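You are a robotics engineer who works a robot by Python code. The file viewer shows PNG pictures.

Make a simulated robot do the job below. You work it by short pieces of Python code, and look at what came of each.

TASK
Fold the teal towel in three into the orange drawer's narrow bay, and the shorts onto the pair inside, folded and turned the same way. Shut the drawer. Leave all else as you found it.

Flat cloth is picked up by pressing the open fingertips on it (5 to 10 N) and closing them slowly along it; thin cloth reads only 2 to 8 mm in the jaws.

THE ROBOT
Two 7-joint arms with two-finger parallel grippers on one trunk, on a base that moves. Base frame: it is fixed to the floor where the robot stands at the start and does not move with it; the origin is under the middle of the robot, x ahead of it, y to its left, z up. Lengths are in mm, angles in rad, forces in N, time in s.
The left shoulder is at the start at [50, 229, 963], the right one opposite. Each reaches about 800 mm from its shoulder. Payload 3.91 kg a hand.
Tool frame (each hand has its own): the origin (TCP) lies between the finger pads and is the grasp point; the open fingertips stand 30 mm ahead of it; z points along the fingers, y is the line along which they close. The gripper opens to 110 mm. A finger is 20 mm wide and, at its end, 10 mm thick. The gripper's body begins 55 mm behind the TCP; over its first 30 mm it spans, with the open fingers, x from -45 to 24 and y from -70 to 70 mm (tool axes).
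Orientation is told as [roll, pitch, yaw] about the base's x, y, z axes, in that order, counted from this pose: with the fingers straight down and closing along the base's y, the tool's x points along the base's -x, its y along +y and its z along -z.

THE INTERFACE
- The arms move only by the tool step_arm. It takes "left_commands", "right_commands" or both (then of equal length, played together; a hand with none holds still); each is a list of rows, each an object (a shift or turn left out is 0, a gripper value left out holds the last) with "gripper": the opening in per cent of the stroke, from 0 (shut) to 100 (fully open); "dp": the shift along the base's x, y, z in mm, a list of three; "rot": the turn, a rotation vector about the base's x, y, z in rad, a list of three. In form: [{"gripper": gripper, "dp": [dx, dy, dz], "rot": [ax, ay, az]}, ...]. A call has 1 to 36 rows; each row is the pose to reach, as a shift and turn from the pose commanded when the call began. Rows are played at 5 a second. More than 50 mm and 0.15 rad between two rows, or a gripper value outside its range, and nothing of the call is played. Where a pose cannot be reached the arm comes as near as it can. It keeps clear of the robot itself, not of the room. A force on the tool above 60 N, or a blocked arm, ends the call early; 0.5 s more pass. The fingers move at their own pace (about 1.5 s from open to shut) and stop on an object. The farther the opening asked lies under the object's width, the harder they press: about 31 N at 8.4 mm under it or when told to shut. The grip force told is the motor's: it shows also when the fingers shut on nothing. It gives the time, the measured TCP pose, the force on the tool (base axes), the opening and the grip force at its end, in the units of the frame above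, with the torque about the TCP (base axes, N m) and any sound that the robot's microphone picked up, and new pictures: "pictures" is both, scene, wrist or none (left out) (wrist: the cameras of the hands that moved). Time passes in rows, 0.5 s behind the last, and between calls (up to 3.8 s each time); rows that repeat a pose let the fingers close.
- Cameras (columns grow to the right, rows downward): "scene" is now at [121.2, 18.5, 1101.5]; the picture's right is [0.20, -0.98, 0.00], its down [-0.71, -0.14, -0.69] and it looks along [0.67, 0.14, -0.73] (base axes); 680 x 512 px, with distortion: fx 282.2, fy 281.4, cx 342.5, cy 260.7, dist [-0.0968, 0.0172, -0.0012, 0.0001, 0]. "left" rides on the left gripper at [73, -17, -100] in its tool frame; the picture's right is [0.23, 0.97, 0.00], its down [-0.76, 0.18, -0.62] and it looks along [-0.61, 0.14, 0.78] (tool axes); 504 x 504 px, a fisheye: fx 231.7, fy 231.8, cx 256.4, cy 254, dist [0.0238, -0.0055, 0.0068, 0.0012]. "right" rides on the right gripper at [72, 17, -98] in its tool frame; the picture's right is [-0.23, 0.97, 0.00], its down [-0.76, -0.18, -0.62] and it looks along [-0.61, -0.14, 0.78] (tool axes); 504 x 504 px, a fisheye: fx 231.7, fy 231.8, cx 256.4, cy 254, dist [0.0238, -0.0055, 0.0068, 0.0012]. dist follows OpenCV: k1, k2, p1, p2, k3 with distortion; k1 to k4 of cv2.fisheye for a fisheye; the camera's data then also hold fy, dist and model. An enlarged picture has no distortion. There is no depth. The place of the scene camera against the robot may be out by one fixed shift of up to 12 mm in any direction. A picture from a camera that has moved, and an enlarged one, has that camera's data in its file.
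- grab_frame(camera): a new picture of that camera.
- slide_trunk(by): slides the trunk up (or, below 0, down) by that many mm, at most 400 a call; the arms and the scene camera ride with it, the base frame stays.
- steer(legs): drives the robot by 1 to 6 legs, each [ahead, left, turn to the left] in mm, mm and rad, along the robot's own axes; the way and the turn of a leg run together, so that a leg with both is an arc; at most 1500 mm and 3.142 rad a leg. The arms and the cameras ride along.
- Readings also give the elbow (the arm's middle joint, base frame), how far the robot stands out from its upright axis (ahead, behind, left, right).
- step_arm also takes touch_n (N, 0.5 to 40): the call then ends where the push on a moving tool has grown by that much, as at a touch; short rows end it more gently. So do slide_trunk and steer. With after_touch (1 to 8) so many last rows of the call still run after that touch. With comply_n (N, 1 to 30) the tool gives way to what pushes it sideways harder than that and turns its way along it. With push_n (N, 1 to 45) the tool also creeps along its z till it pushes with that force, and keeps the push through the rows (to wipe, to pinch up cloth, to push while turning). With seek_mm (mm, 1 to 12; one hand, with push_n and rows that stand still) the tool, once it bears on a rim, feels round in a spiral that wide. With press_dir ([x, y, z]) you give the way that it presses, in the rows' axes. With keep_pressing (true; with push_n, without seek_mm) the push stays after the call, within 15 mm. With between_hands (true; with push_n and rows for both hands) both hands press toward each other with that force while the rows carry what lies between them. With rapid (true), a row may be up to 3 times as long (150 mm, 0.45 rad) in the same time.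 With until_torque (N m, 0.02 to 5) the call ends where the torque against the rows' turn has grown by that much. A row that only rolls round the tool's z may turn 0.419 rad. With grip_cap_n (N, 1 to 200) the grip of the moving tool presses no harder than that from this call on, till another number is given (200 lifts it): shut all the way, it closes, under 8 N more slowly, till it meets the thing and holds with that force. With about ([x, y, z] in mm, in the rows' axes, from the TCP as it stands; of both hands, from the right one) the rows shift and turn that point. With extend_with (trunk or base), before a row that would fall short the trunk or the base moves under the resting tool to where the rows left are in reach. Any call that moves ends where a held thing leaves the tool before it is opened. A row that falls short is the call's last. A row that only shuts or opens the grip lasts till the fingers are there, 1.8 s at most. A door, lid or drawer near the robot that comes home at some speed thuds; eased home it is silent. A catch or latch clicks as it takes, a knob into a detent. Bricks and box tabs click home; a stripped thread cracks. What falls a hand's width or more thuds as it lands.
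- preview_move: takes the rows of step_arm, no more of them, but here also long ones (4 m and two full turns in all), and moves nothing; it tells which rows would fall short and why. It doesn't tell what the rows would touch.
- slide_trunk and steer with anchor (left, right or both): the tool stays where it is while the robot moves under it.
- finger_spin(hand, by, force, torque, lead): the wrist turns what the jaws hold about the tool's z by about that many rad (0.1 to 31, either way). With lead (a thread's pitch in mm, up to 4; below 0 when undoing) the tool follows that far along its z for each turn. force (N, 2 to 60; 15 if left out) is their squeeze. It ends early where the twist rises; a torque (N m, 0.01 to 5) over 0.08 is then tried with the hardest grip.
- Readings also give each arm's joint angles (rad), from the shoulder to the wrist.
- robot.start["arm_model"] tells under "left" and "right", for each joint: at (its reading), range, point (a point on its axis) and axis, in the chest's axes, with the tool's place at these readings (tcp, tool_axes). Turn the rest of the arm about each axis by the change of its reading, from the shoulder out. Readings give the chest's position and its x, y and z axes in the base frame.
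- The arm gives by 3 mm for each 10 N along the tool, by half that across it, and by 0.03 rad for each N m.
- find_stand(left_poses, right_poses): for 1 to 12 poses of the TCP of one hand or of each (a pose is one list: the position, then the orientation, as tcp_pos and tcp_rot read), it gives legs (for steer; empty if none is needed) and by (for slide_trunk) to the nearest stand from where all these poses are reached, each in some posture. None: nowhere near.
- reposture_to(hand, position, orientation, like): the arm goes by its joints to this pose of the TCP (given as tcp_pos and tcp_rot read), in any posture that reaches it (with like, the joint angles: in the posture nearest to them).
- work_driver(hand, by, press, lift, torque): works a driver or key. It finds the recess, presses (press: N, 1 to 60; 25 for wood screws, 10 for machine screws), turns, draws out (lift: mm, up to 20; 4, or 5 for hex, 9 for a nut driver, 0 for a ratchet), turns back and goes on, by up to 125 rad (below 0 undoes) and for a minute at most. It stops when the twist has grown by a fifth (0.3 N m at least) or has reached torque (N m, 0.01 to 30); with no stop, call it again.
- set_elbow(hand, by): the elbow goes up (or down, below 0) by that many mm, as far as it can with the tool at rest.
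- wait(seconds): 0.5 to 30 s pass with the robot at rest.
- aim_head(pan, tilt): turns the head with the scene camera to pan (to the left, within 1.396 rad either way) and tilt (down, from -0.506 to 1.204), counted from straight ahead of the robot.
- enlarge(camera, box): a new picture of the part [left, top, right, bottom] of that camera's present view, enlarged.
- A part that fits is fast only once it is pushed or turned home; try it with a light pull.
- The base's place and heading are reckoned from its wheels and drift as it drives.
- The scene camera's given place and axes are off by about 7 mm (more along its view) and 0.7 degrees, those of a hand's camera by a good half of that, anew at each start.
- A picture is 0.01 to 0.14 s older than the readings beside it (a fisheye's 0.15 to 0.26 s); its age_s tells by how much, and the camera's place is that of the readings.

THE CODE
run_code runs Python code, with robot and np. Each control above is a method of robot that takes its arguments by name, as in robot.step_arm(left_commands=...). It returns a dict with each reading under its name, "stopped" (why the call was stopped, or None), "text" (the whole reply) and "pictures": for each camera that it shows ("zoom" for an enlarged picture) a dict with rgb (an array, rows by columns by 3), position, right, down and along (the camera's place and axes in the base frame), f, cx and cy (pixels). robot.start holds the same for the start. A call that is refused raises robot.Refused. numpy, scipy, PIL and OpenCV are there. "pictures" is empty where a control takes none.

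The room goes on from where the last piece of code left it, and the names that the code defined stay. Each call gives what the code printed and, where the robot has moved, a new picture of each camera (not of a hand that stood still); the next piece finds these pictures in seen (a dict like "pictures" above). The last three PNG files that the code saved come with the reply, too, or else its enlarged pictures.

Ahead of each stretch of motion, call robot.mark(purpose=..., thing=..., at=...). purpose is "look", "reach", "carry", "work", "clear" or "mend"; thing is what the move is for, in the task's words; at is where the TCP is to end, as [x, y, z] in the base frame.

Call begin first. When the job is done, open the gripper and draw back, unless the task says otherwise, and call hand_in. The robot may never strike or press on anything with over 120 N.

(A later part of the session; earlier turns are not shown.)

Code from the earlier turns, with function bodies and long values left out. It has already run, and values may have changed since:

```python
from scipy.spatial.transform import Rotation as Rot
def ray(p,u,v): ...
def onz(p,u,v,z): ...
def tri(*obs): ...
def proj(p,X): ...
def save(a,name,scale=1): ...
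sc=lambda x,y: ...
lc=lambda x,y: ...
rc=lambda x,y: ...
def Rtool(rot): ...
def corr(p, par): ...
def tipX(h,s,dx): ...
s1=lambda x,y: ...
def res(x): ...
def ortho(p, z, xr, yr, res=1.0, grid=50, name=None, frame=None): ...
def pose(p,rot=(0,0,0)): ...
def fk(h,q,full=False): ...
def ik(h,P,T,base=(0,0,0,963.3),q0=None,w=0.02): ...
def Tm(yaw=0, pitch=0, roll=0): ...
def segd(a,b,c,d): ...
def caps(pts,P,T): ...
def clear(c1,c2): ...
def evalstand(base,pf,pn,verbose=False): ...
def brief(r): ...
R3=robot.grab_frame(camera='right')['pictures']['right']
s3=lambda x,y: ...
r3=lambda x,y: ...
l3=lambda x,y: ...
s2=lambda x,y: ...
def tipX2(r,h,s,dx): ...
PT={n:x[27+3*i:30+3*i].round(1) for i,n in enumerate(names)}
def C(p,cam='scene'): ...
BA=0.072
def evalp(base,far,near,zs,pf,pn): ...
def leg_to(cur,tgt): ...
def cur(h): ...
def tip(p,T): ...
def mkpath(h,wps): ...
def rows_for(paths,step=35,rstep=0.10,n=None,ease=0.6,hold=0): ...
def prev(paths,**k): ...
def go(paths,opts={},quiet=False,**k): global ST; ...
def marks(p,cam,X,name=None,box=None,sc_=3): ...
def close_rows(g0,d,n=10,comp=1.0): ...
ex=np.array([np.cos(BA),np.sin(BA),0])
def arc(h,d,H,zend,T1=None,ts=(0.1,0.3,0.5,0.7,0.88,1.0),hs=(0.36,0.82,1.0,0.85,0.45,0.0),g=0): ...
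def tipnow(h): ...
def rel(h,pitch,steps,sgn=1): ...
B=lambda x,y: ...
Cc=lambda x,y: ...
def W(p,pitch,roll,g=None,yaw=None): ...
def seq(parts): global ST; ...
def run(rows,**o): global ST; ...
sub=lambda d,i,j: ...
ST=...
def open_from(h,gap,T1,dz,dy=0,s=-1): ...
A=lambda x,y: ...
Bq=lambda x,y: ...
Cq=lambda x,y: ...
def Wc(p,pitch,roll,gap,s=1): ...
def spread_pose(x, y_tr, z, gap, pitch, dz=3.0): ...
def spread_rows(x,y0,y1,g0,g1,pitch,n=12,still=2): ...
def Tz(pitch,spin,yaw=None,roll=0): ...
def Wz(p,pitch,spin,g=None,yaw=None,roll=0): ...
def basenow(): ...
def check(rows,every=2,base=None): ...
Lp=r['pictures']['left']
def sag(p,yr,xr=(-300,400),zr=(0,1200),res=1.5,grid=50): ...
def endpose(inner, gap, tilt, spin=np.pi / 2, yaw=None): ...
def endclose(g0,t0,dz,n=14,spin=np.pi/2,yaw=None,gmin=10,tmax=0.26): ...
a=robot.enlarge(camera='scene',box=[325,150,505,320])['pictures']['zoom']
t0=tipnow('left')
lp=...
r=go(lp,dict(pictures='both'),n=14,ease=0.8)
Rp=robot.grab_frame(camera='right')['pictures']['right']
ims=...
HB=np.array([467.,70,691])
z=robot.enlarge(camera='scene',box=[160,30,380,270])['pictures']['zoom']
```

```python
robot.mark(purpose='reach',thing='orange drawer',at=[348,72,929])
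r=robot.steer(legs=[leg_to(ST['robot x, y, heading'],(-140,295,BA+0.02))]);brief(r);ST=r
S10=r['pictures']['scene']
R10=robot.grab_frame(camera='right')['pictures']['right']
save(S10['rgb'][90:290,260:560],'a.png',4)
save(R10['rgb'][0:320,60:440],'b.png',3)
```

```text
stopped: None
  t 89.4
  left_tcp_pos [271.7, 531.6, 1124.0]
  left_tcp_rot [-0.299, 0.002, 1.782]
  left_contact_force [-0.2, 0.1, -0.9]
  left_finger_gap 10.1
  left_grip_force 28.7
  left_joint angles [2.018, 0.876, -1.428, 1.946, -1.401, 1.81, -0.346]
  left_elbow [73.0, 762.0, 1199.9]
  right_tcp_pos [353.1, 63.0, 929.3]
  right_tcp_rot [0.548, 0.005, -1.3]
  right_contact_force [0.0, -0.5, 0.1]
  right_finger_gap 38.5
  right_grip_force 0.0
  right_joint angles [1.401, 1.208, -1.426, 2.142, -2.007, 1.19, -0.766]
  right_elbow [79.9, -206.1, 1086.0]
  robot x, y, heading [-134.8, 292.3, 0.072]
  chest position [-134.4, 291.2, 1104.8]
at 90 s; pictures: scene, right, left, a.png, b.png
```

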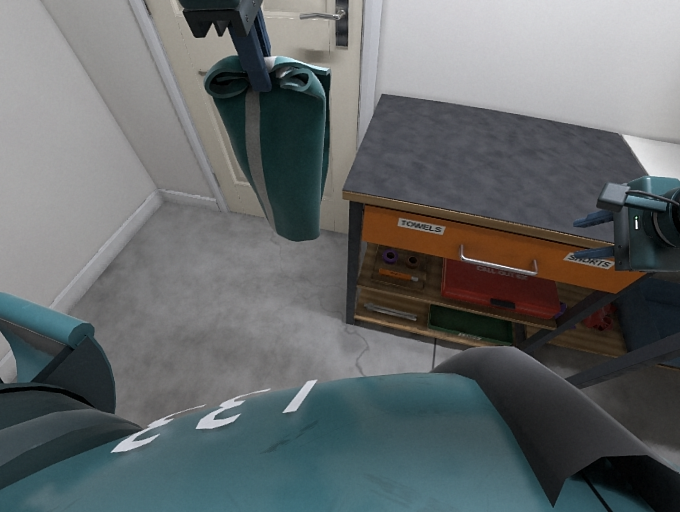

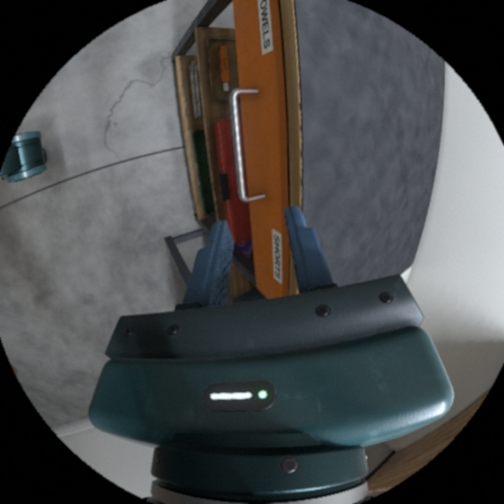

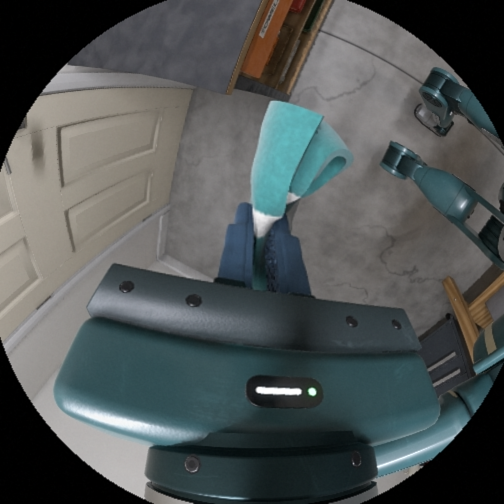

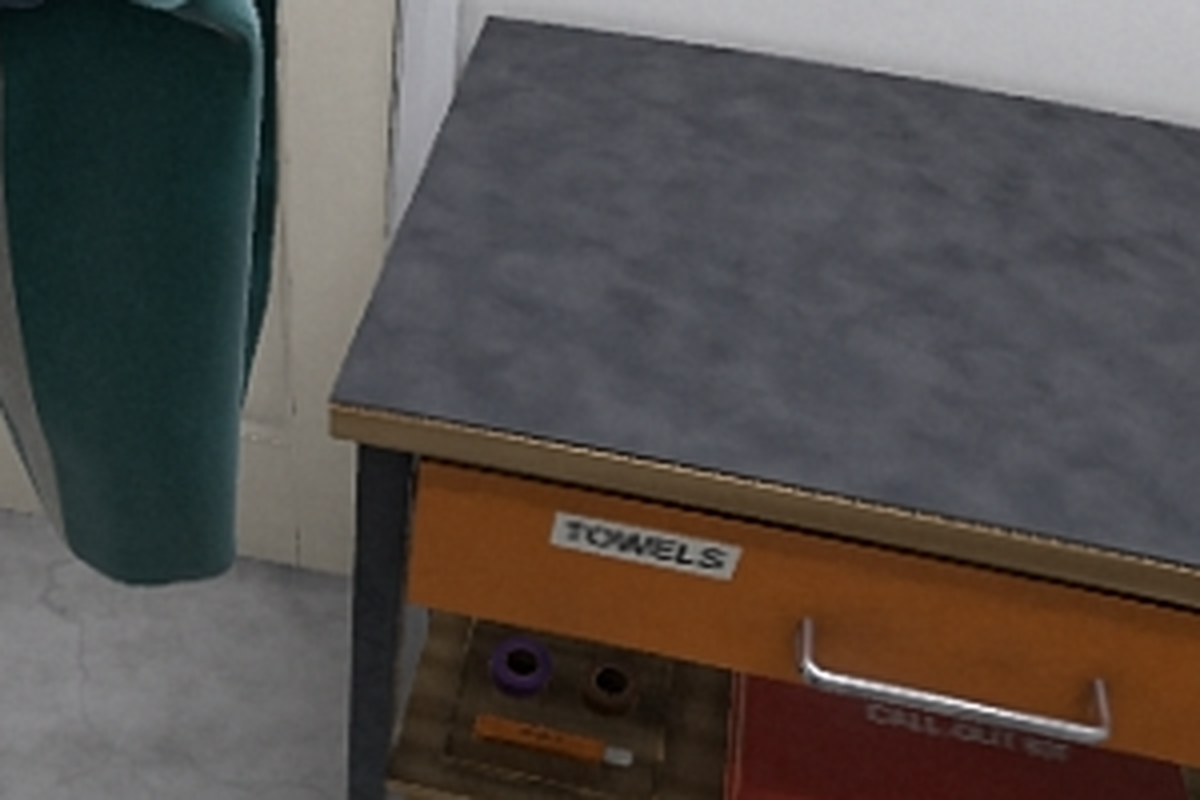

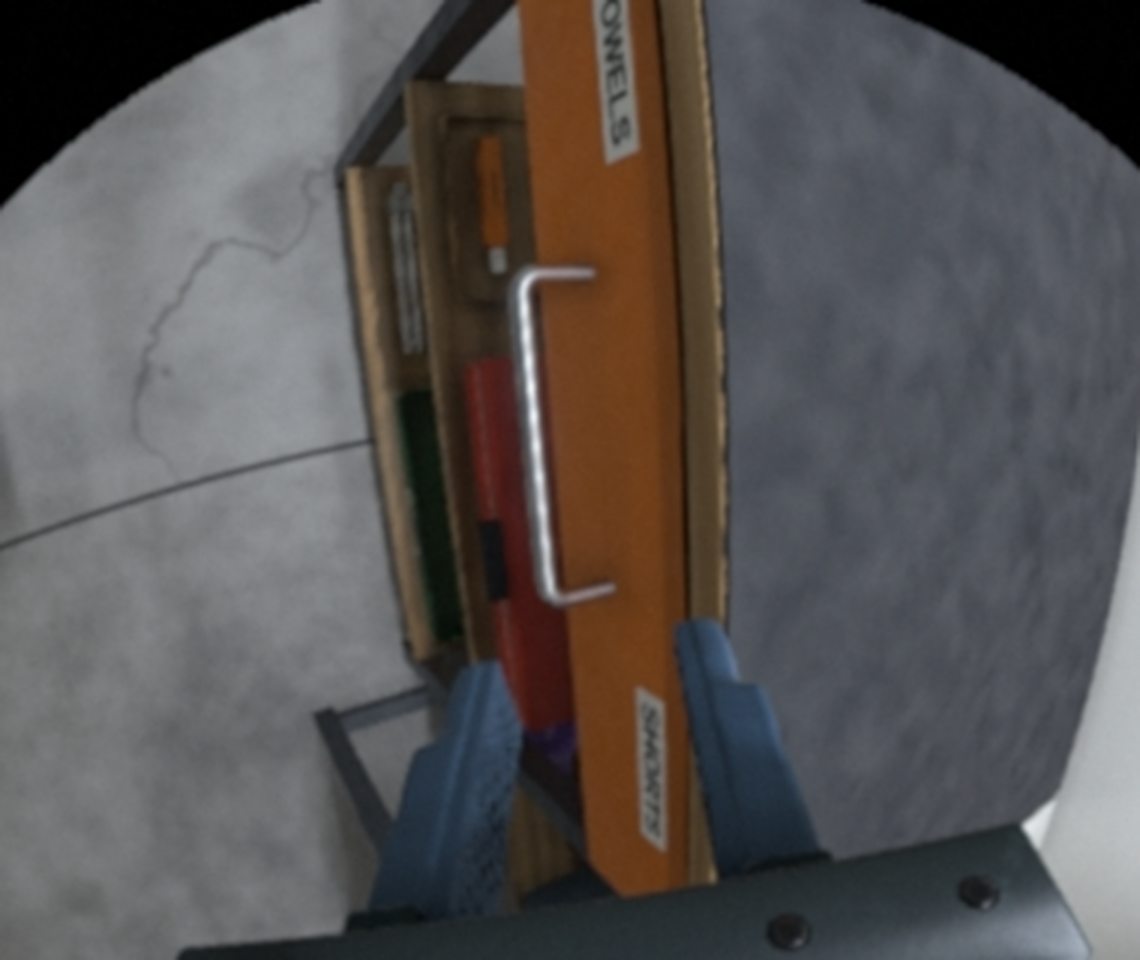

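```python
L10=seen['left']
print('furniture behind',onz(C(L10,'left'),444,281,0),onz(C(L10,'left'),418,340,0),onz(C(L10,'left'),450,315,0))
a_=lambda x,y:(C(S10),260+x/4-.38,90+y/4-.38);b_=lambda x,y:(C(R10,'right'),60+x/3-.33,y/3-.33)
print('lf',tri(a_(807,622),b_(592,272)));print('rf',tri(a_(1100,683),b_(611,588)))
print('lb',tri(a_(806,672),b_(523,278)));print('rb',tri(a_(1101,734),b_(550,595)))
print('FL',onz(*a_(330,402),802),PT['FL'])
for n in('hlb','hrb','hlf','hrf'): print(n,(proj(C(R10,'right'),PT[n])[0]-[60,0]+.33)*3,(proj(C(S10),PT[n])[0]-[260,90]+.38)*4)
TH=Tz(0.7,-np.pi/2,yaw=0.078)
HB=np.array([465.,85,691]);PG=HB-10*TH[:,2]
ap={'right':[(PG-95*TH[:,2]+[-10,-5,50],Tz(.66,-np.pi/2,yaw=.12),32),(PG-45*TH[:,2],TH,30)]}
prev({'right':ap['right']+[(PG,TH),(PG-ex*200,TH),(PG-ex*400,TH)]})
```

```text
furniture behind [-947.367  810.624    0.   ] [-1319.151  1343.302     0.   ] [-1290.55    981.885     0.   ]
lf (array([498.4, 198. , 683. ]), [0.1, 0.1])
rf (array([516.5,  10.9, 677.4]), [0.8, 0.8])
lb (array([460.7, 193.3, 678.4]), [1.3, 1.3])
rb (array([473.2,  13.6, 679.6]), [1.2, 1.2])
FL [460.725 501.59  802.   ] [470.8 502.8 800.1]
hlb [528.915 269.408] [811.38 665.33]
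hrb [556.397 587.624] [1101.979  725.218]
hlf [597.701 265.881] [809.86  614.272]
hrf [616.286 578.602] [1098.6    673.726]
23 rows: right hand would fall short: row 13, 14, 15, 16, 17, 18, 19, 20, 21, 22, 23 (row 13: joint 5 at its end (1 is at the shoulder); short by 35.0 mm and 0.0 rad; no clear posture reaches the last pose from here; it does with the base 71.0 mm ahead and 71.0 to the left; it does with the tool turned by [-0.017, 0.262, 0.0] rad about the base axes; with extend_with the robot looks for a place from which the rows are in reach)
at 93 s; pictures: scene
```

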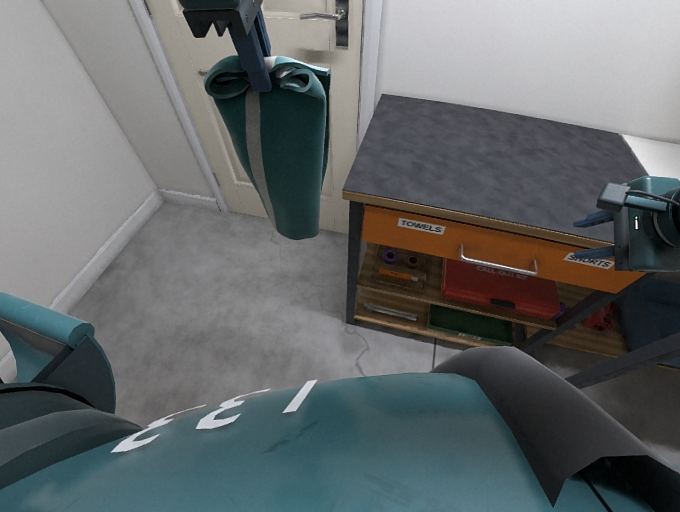

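```python
def THn(p,b): return Tz(p,-np.pi/2,yaw=0.078)@Rot.from_euler('y',b).as_matrix()
print(THn(.7,.4)[:,2])
HB=np.array([466.,80,685])
for p,b,pe in [(.7,.3,.7),(.7,.5,.7),(.6,.3,.6),(.6,.5,.6),(.6,0,.3),(.6,.3,.3),(.7,0,.3)]:
    T=THn(p,b);PG=HB-10*T[:,2];Te=THn(pe,b)
    print(p,b,pe,end=' ')
    prev({'right':[(PG-95*T[:,2]+[-10,-5,50],T,32),(PG-45*T[:,2],T,30),(PG,T),(PG-ex*200,THn((p+pe)/2,b)),(PG-ex*400,Te)]})
```

```text
[ 0.561  0.434 -0.704]
0.7 0.3 0.7 24 rows: every row is in reach
0.7 0.5 0.7 24 rows: every row is in reach
0.6 0.3 0.6 24 rows: every row is in reach
0.6 0.5 0.6 24 rows: every row is in reach
0.6 0 0.3 23 rows: right hand would fall short: row 19, 20, 21, 22, 23 (row 19: joint 5 at its end (1 is at the shoulder); short by 27.0 mm and 0.017 rad; another posture of the arm reaches the last pose; with extend_with the robot looks for a place from which the rows are in reach)
0.6 0.3 0.3 24 rows: every row is in reach
0.7 0 0.3 23 rows: right hand would fall short: row 18, 19, 20, 21, 22, 23 (row 18: joint 5 at its end (1 is at the shoulder); short by 32.0 mm and 0.017 rad; another posture of the arm reaches the last pose; with extend_with the robot looks for a place from which the rows are in reach)
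at 93 s; pictures: scene
```

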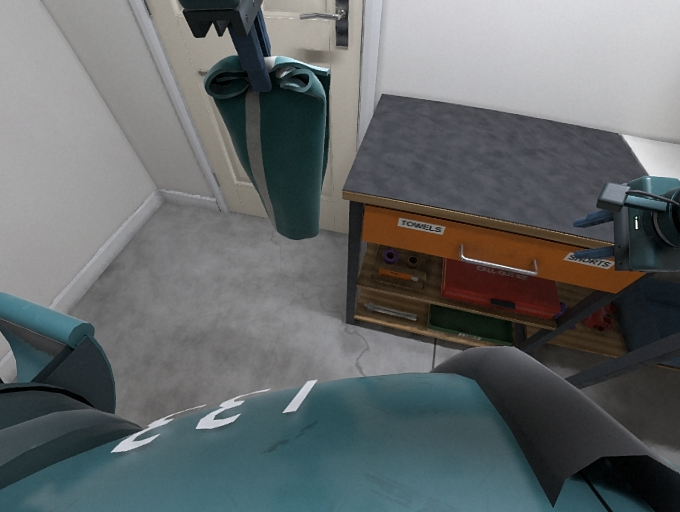

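```python
TH=THn(.7,.35);HB=np.array([465.,92,685]);PG=HB-10*TH[:,2]
ap={'right':[(PG-100*TH[:,2]+[-15,5,45],TH,33),(PG-42*TH[:,2],TH,31)]}
robot.mark(purpose='reach',thing='orange drawer',at=PG.round().tolist())
r=go(ap,dict(pictures='both'),n=10,ease=0.8)
R11=r['pictures']['right'];save(R11['rgb'][0:340,80:440],'b.png',3)
for n in('hlb','hrb','hlf','hrf'): print(n,(proj(C(R11,'right'),PT[n])[0]-[80,0]+.33)*3)
```

```text
10 rows
stopped: None
  t 95.8
  left_tcp_pos [271.3, 531.6, 1124.0]
  left_tcp_rot [-0.299, 0.002, 1.782]
  left_contact_force [-0.1, -0.2, -0.9]
  left_finger_gap 10.1
  left_grip_force 28.3
  left_joint angles [2.018, 0.876, -1.428, 1.946, -1.4, 1.81, -0.346]
  left_elbow [73.0, 762.0, 1199.9]
  right_tcp_pos [434.8, 72.2, 722.1]
  right_tcp_rot [0.726, 0.269, -1.267]
  right_contact_force [0.0, -0.5, 0.0]
  right_finger_gap 35.4
  right_grip_force 0.1
  right_joint angles [1.011, 0.955, -1.576, 1.524, -2.157, 0.351, -0.841]
  right_elbow [114.9, -162.0, 1001.1]
  robot x, y, heading [-135.2, 292.4, 0.072]
  chest position [-134.8, 291.3, 1104.7]
  > right joints allow a turn about the tool's z of: [5.236, -3.142]
hlb [455.735 234.124]
hrb [599.595 880.487]
hlf [579.594 237.186]
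hrf [697.268 833.941]
at 96 s; pictures: scene, right, b.png
```

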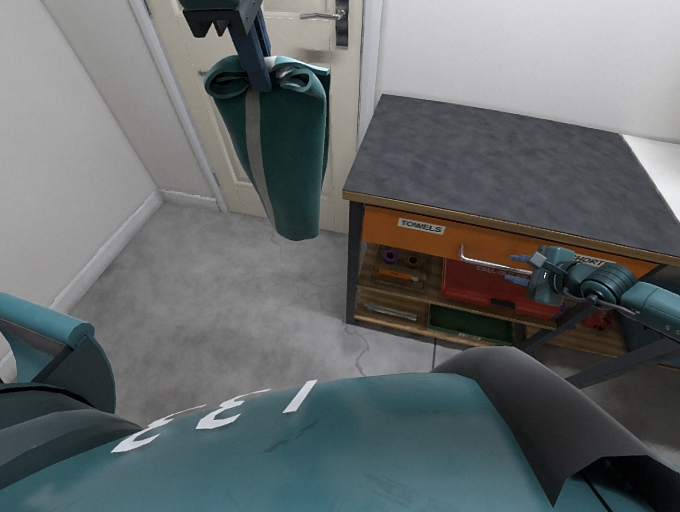

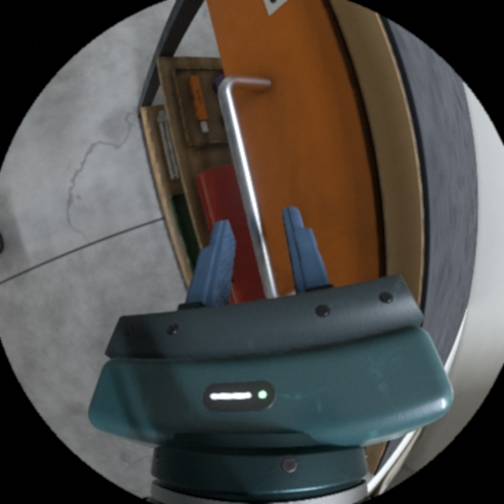

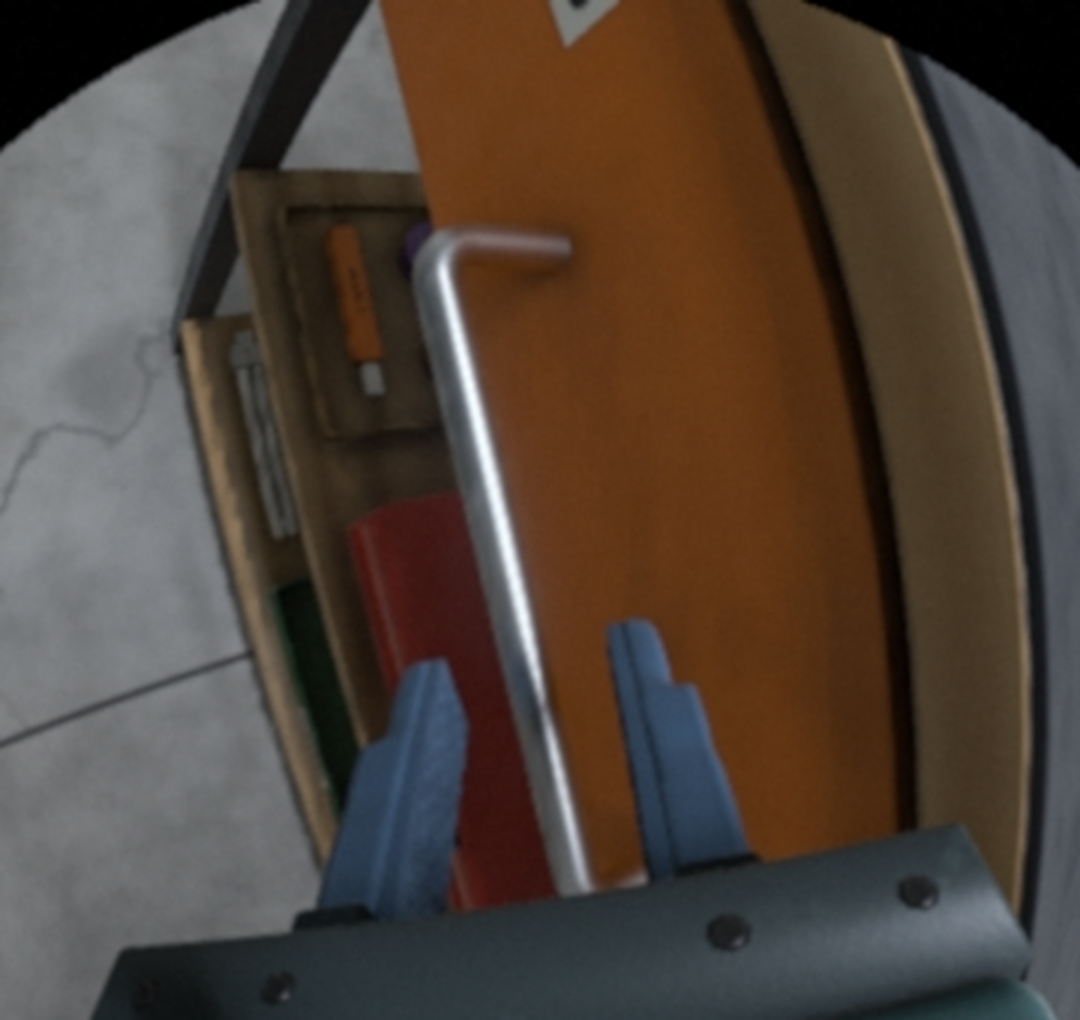

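```python
c_=lambda x,y:(C(R11,'right'),80+x/3-.33,y/3-.33)
print('lf',tri(b_(592,272),c_(568,247)),tri(b_(592,272),c_(568,247),a_(807,622)))
print('lb',tri(b_(523,278),c_(441,251)),tri(b_(523,278),c_(441,251),a_(806,672)))
P,T,_=cur('right')
for uv in[(437,300),(480,480),(530,700),(572,880)]:
    for z in(680,686):
        X=onz(*c_(*uv),z);print(z,X,'tool',T.T@(X-P))
```

```text
lf (array([492.6, 196.3, 691.8]), [0.5, 0.5]) (array([495.7, 198.4, 687.1]), [1.3, 1.0, 0.9])
lb (array([453.7, 190.5, 689.4]), [0.6, 0.6]) (array([457.9, 193.9, 682.3]), [2.1, 1.1, 1.3])
680 [455.485 180.982 680.   ] tool [82.913 -5.071 84.46 ]
686 [451.887 177.943 686.   ] tool [82.75  -4.156 76.889]
680 [459.746 131.122 680.   ] tool [35.819 -4.565 67.548]
686 [455.98  130.053 686.   ] tool [37.517 -3.671 60.645]
680 [464.284  72.429 680.   ] tool [-19.481  -4.336  47.365]
686 [460.338  73.68  686.   ] tool [-15.598  -3.45   41.26 ]
680 [469.103  17.874 680.   ] tool [-71.055  -3.663  28.95 ]
686 [464.967  21.28  686.   ] tool [-65.134  -2.804  23.573]
at 96 s; pictures: none, as the robot has not moved
```

```python
d=T@np.array([0,-3.6,36])
rows=[dict(dp=(d*f).round(2).tolist(),gripper=g) for f,g in((.3,28),(.65,26),(.9,24),(1,20),(1,10),(1,0))]
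r=run(dict(right_commands=rows))
if r['stopped'] is None and 5<r['right_finger_gap']<16:
    robot.mark(purpose='work',thing='orange drawer',at=(np.array(r['right_tcp_pos'])-ex*250).round().tolist())
    dirp=-np.array([np.cos(.075),np.sin(.075),0])
    s=[3,8,16,28,44,62,82,102,122,142,162,182,202,220,234,244,250]
    r=run(dict(right_commands=[dict(dp=(dirp*x_).round(2).tolist()) for x_ in s]),comply_n=8,pictures='both')
```

```text
6 rows
stopped: None
  t 98.3
  left_tcp_pos [271.2, 531.6, 1123.9]
  left_tcp_rot [-0.299, 0.002, 1.782]
  left_contact_force [0.0, -0.2, -0.8]
  left_finger_gap 10.1
  left_grip_force 28.6
  left_joint angles [2.018, 0.876, -1.428, 1.946, -1.4, 1.81, -0.346]
  left_elbow [73.0, 762.0, 1199.9]
  right_tcp_pos [454.1, 85.6, 695.7]
  right_tcp_rot [0.731, 0.262, -1.258]
  right_contact_force [2.0, -1.9, 2.9]
  right_finger_gap 12.0
  right_grip_force 30.0
  right_joint angles [0.998, 0.843, -1.599, 1.372, -2.115, 0.3, -0.897]
  right_elbow [133.0, -138.1, 984.0]
  robot x, y, heading [-135.2, 292.4, 0.072]
  chest position [-134.8, 291.3, 1104.7]
  > left_mean force: [-0.05, -0.13, -0.94]
  > right_mean force: [2.67, -1.45, 2.69]
  > right joints allow a turn about the tool's z of: [5.236, -3.142]
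17 rows
stopped: None
  t 102.1
  left_tcp_pos [272.1, 531.4, 1123.6]
  left_tcp_rot [-0.297, 0.002, 1.782]
  left_contact_force [-0.1, 0.0, -0.9]
  left_finger_gap 10.1
  left_grip_force 28.2
  left_joint angles [2.018, 0.876, -1.428, 1.946, -1.4, 1.81, -0.346]
  left_elbow [73.0, 762.0, 1199.9]
  right_tcp_pos [210.4, 64.0, 694.5]
  right_tcp_rot [0.742, 0.253, -1.266]
  right_contact_force [14.7, -5.6, 0.1]
  right_finger_gap 12.0
  right_grip_force 30.0
  right_joint angles [-0.428, 1.045, -0.417, 2.136, -2.885, 0.483, -0.698]
  right_elbow [-99.1, -201.1, 948.9]
  robot x, y, heading [-135.2, 292.4, 0.072]
  chest position [-134.0, 291.0, 1104.7]
  > right joints allow a turn about the tool's z of: [3.316, -2.269]
at 102 s; pictures: scene, right
```

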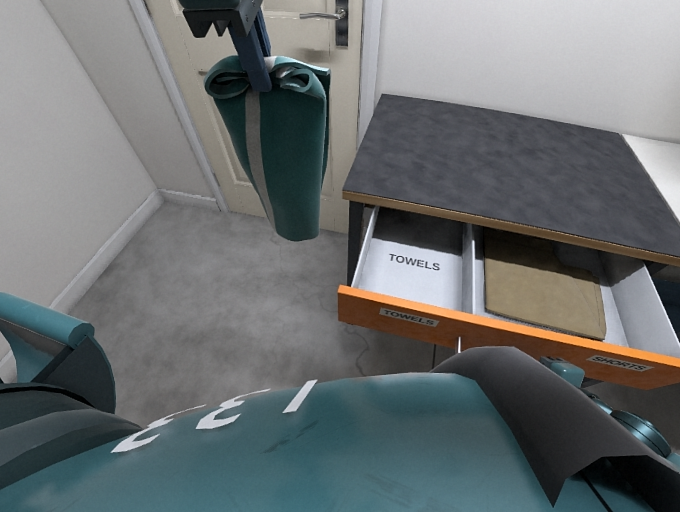

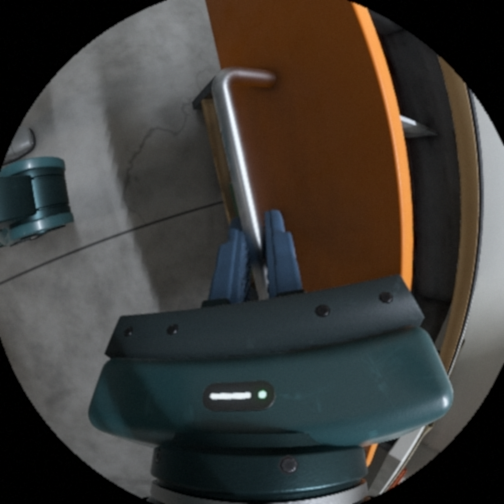

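```python
z=robot.enlarge(camera='scene',box=[330,180,680,400])['pictures']['zoom'];save(z['rgb'],'a.png',2)
S11=r['pictures']['scene']
ortho(C(z),645,(200,750),(-300,520),0.7,name='b.png')
P,T,_=cur('right')
prev({'right':[(P+dirp*80,T),(P+dirp*170,T)]})
```

```text
6 rows: every row is in reach
at 102 s; pictures: scene, a.png, b.png
```

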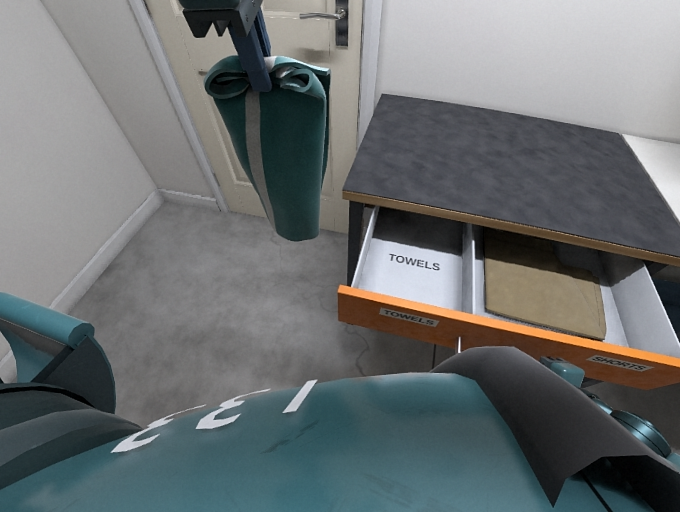

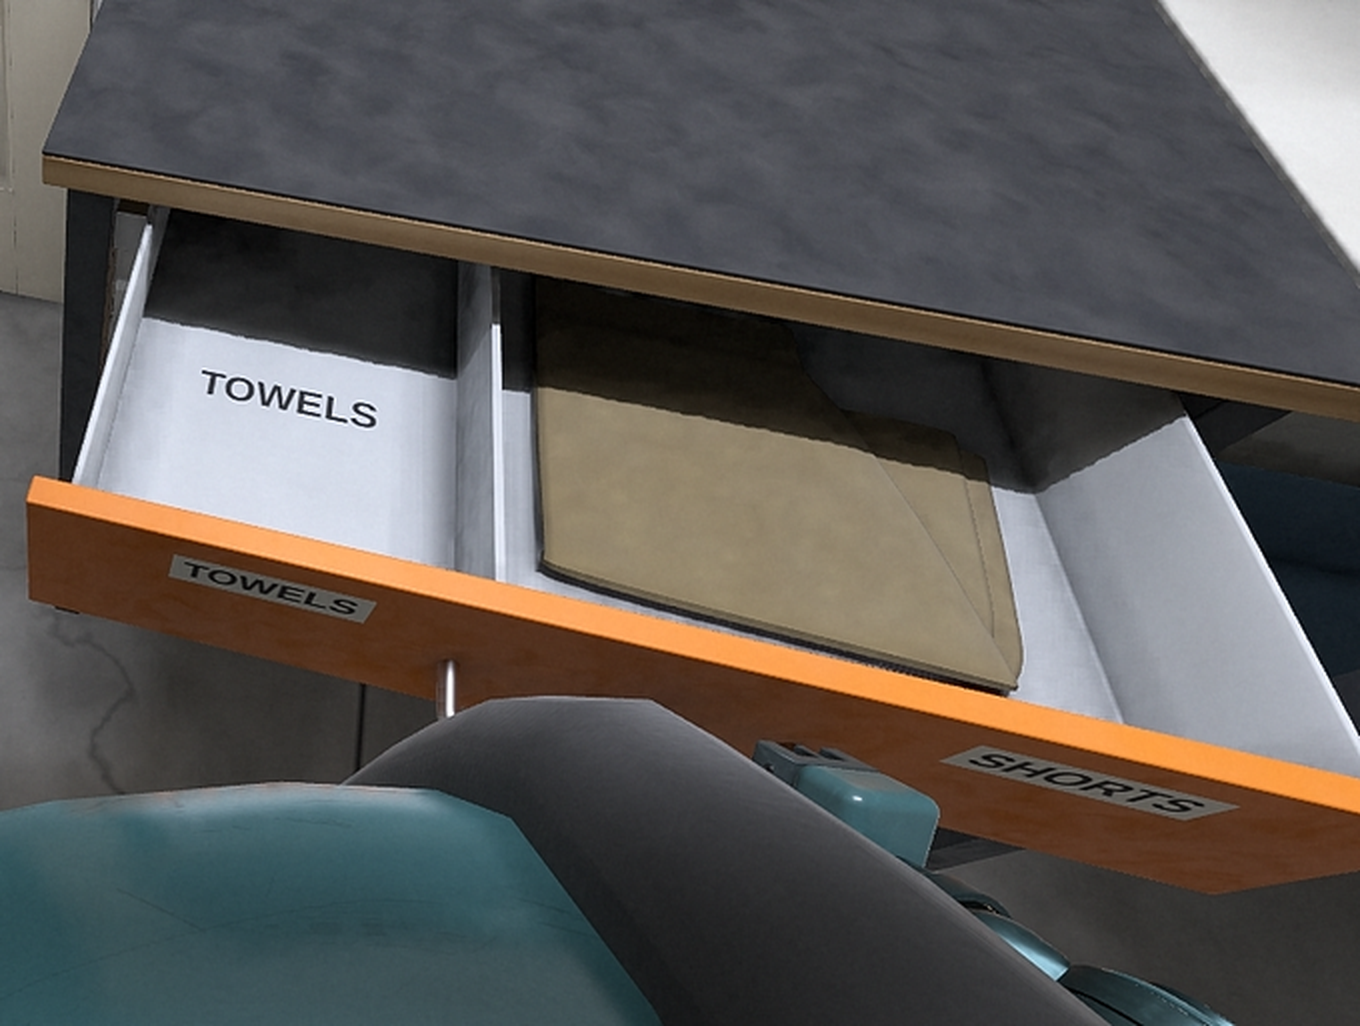

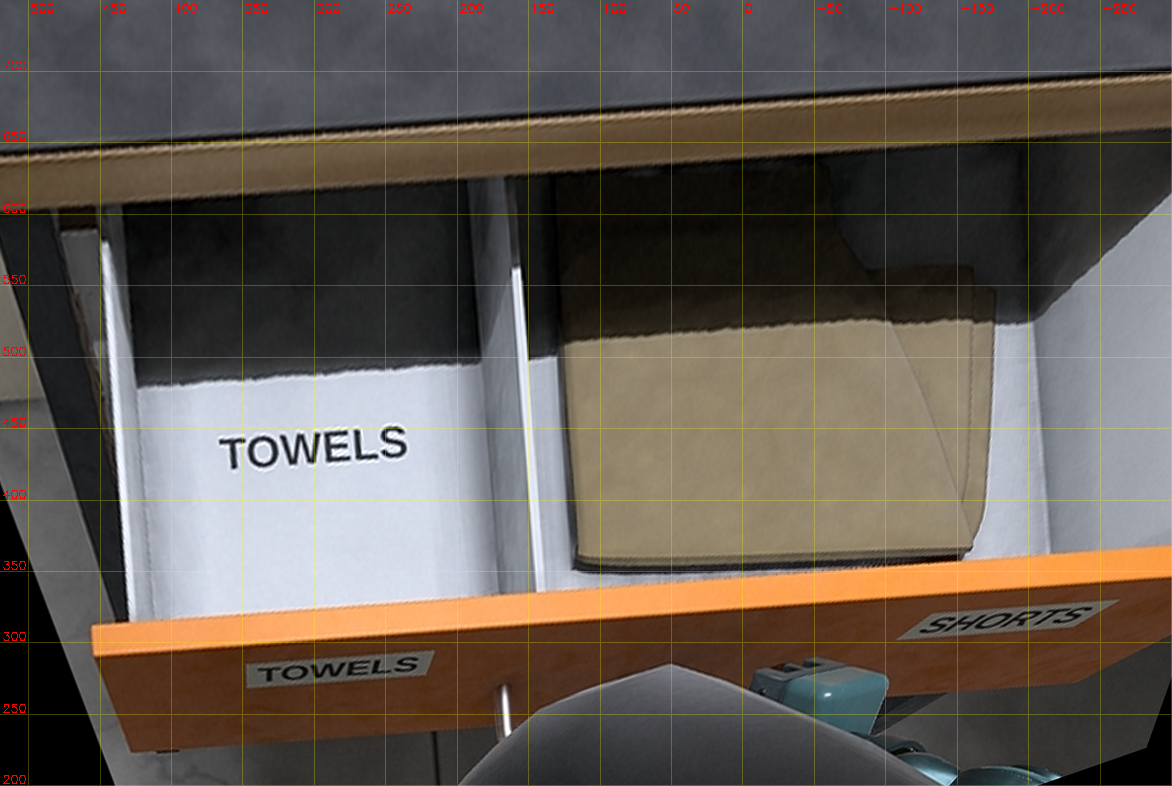

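```python
dirp=-np.array([np.cos(.085),np.sin(.085),0])
P,T,_=cur('right')
prev({'right':[(P+dirp*100,T),(P+dirp*190,T)]})
robot.mark(purpose='work',thing='orange drawer',at=(P+dirp*170).round().tolist())
r=run(dict(right_commands=[dict(dp=(dirp*x_).round(2).tolist()) for x_ in np.arange(10,191,10)]),comply_n=7,touch_n=14,pictures='both')
```

```text
6 rows: every row is in reach
19 rows
stopped: None
  t 108.0
  left_tcp_pos [272.1, 531.3, 1123.6]
  left_tcp_rot [-0.297, 0.002, 1.782]
  left_contact_force [0.0, 0.0, -0.8]
  left_finger_gap 10.1
  left_grip_force 27.7
  left_joint angles [2.018, 0.876, -1.428, 1.946, -1.4, 1.81, -0.346]
  left_elbow [73.0, 762.0, 1199.9]
  right_tcp_pos [74.4, 52.8, 694.0]
  right_tcp_rot [0.742, 0.26, -1.255]
  right_contact_force [16.3, -4.7, -1.4]
  right_finger_gap 12.0
  right_grip_force 29.5
  right_joint angles [-1.138, 0.766, 0.0, 2.283, -2.88, 0.281, -1.1]
  right_elbow [-245.9, -161.9, 993.0]
  robot x, y, heading [-135.2, 292.4, 0.072]
  chest position [-133.9, 291.0, 1104.7]
  > right hand out of reach, approached as far as the arm can: row 14 (row 14: joint 1, 5 at its end (1 is at the shoulder); short by 2.0 mm and 0.0 rad)
  > right joints allow a turn about the tool's z of: [3.491, -1.745]
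at 108 s; pictures: scene, right
```

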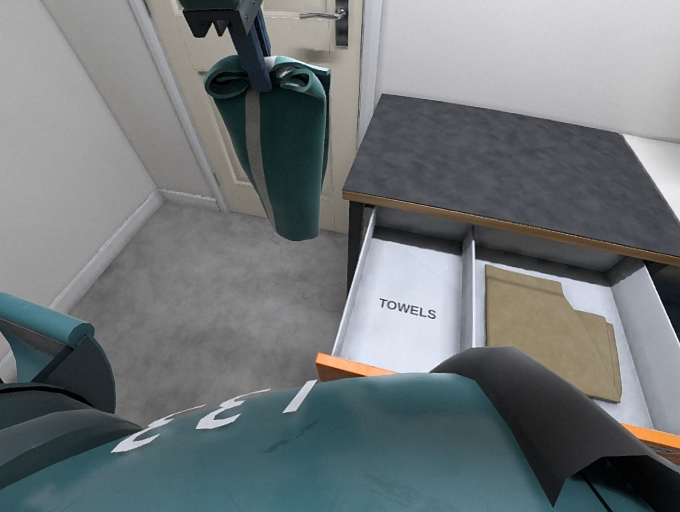

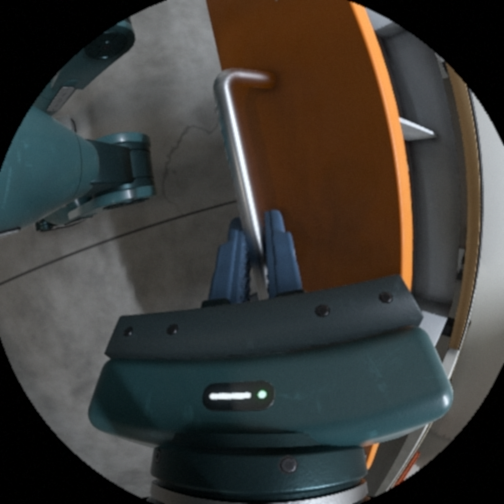

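```python
Z12=robot.enlarge(camera='scene',box=[310,190,680,450])['pictures']['zoom'];save(Z12['rgb'],'a.png',2)
Z13=robot.enlarge(camera='scene',box=[470,245,640,415])['pictures']['zoom'];save(Z13['rgb'],'c.png',2)
S12=r['pictures']['scene']
ortho(C(Z12),645,(80,650),(-300,520),0.7,name='b.png');
```

```text
at 108 s; pictures: a.png, c.png, b.png
```

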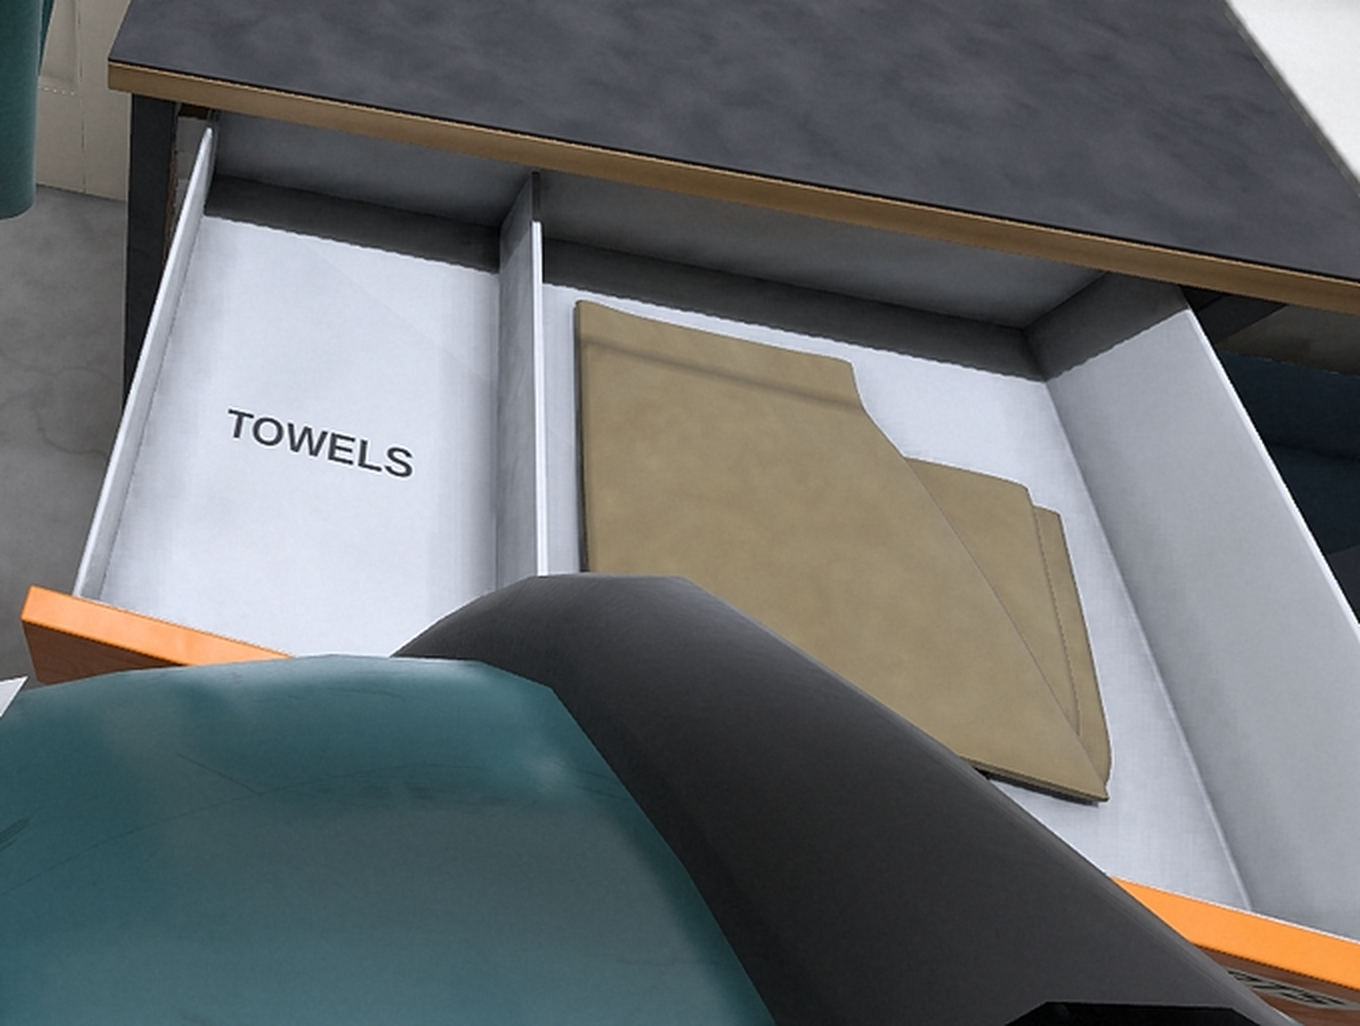

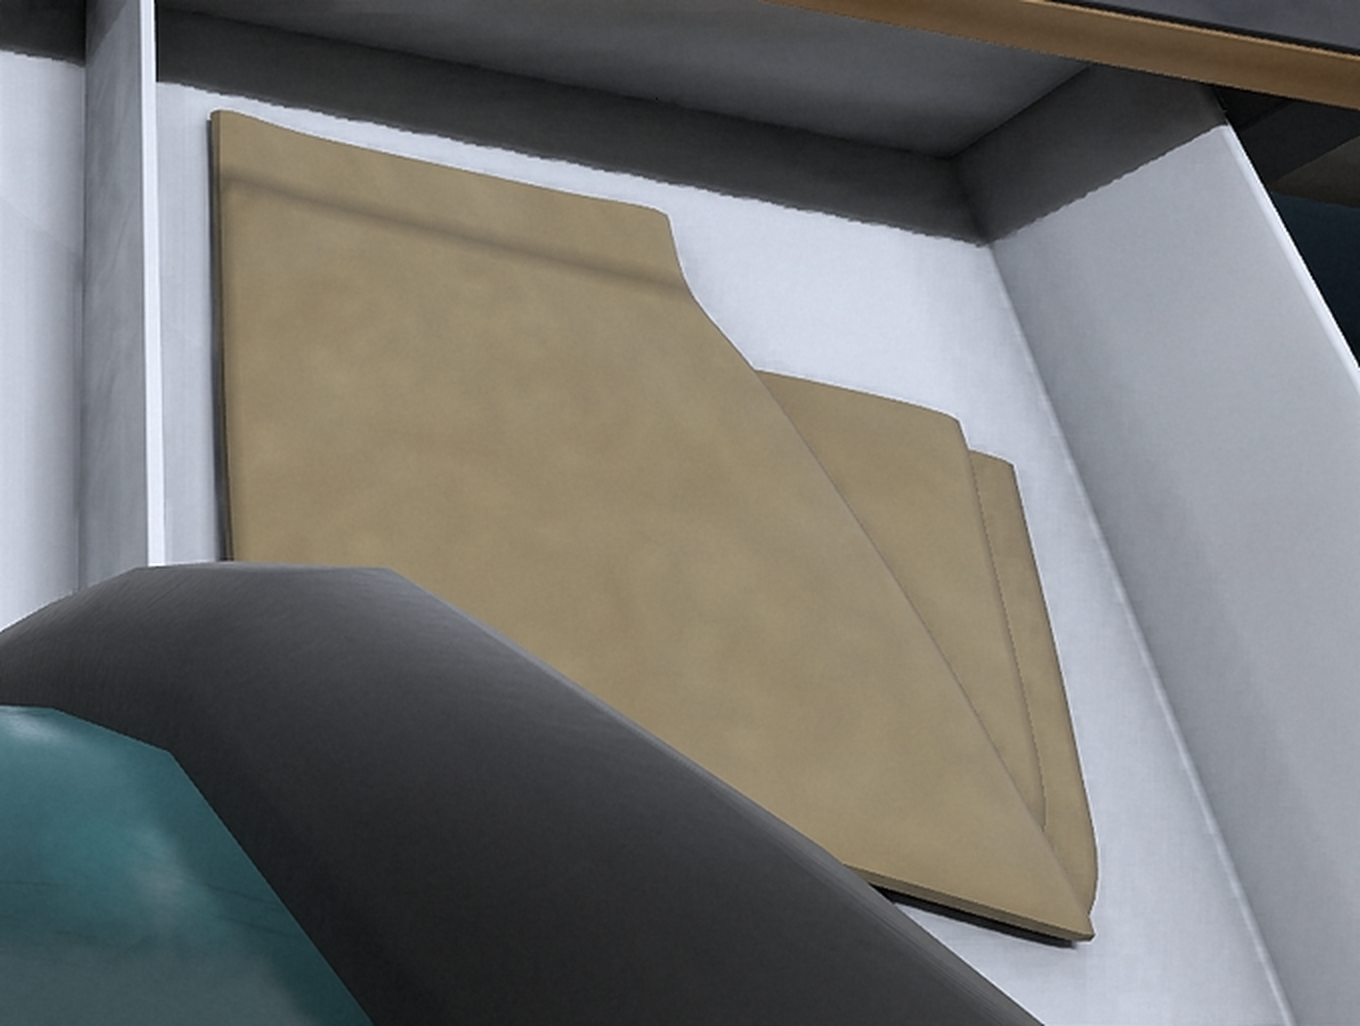

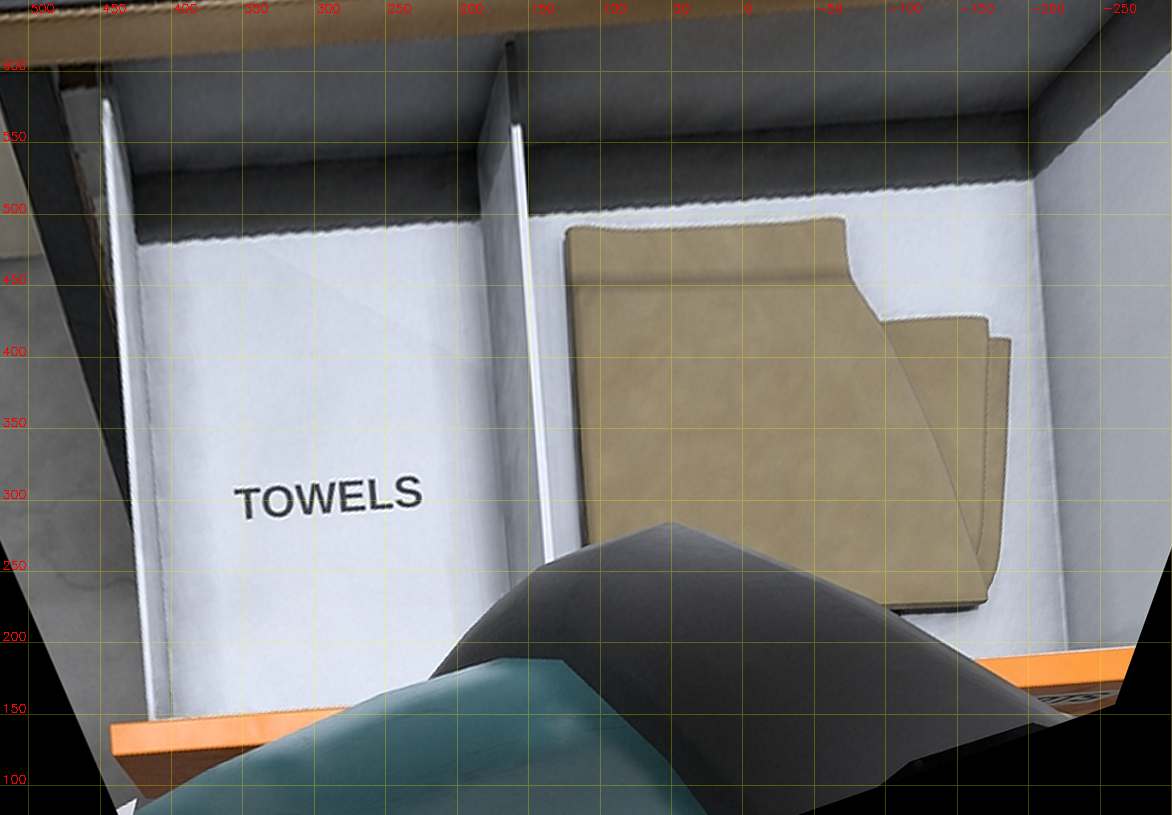

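```python
P,T,_=cur('right')
out=np.array([-np.sin(.7),0,np.cos(.7)])
rt={'right':[(P+[0,-2,0.5],T,28),(P+out*36+[0,-22,0],T,30),(P+[-5,-70,110],THn(.55,.3),40),(np.array([130,-70,900]),THn(.3,.15),45),(np.array([190,-80,960]),THn(.1,0),48)]}
prev(rt)
Lh=robot.grab_frame(camera='left')['pictures']['left'];Rh=robot.grab_frame(camera='right')['pictures']['right']
zt=robot.enlarge(camera='scene',box=[170,30,370,260])['pictures']['zoom'];save(zt['rgb'],'a.png',1.5)
zl=robot.enlarge(camera='left',box=[190,70,390,270])['pictures']['zoom'];save(zl['rgb'],'b.png',1.5)
print(tipnow('left'))
for uv in [(276,236),(297,240),(319,236)]:
    print([onz(C(S12),*uv,z).round() for z in (850,830)])
```

```text
13 rows: right hand would fall short: row 6, 7, 8, 9, 10, 11, 12, 13 (row 6: joint 4 at its end (1 is at the shoulder); short by 30.0 mm and 0.052 rad; another posture of the arm reaches the last pose; with extend_with the robot looks for a place from which the rows are in reach)
[ 280.697  533.084 1094.913]
[array([252., 551., 850.]), array([267., 563., 830.])]
[array([256., 512., 850.]), array([271., 522., 830.])]
[array([277., 480., 850.]), array([293., 488., 830.])]
at 108 s; pictures: scene, a.png, b.png
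```

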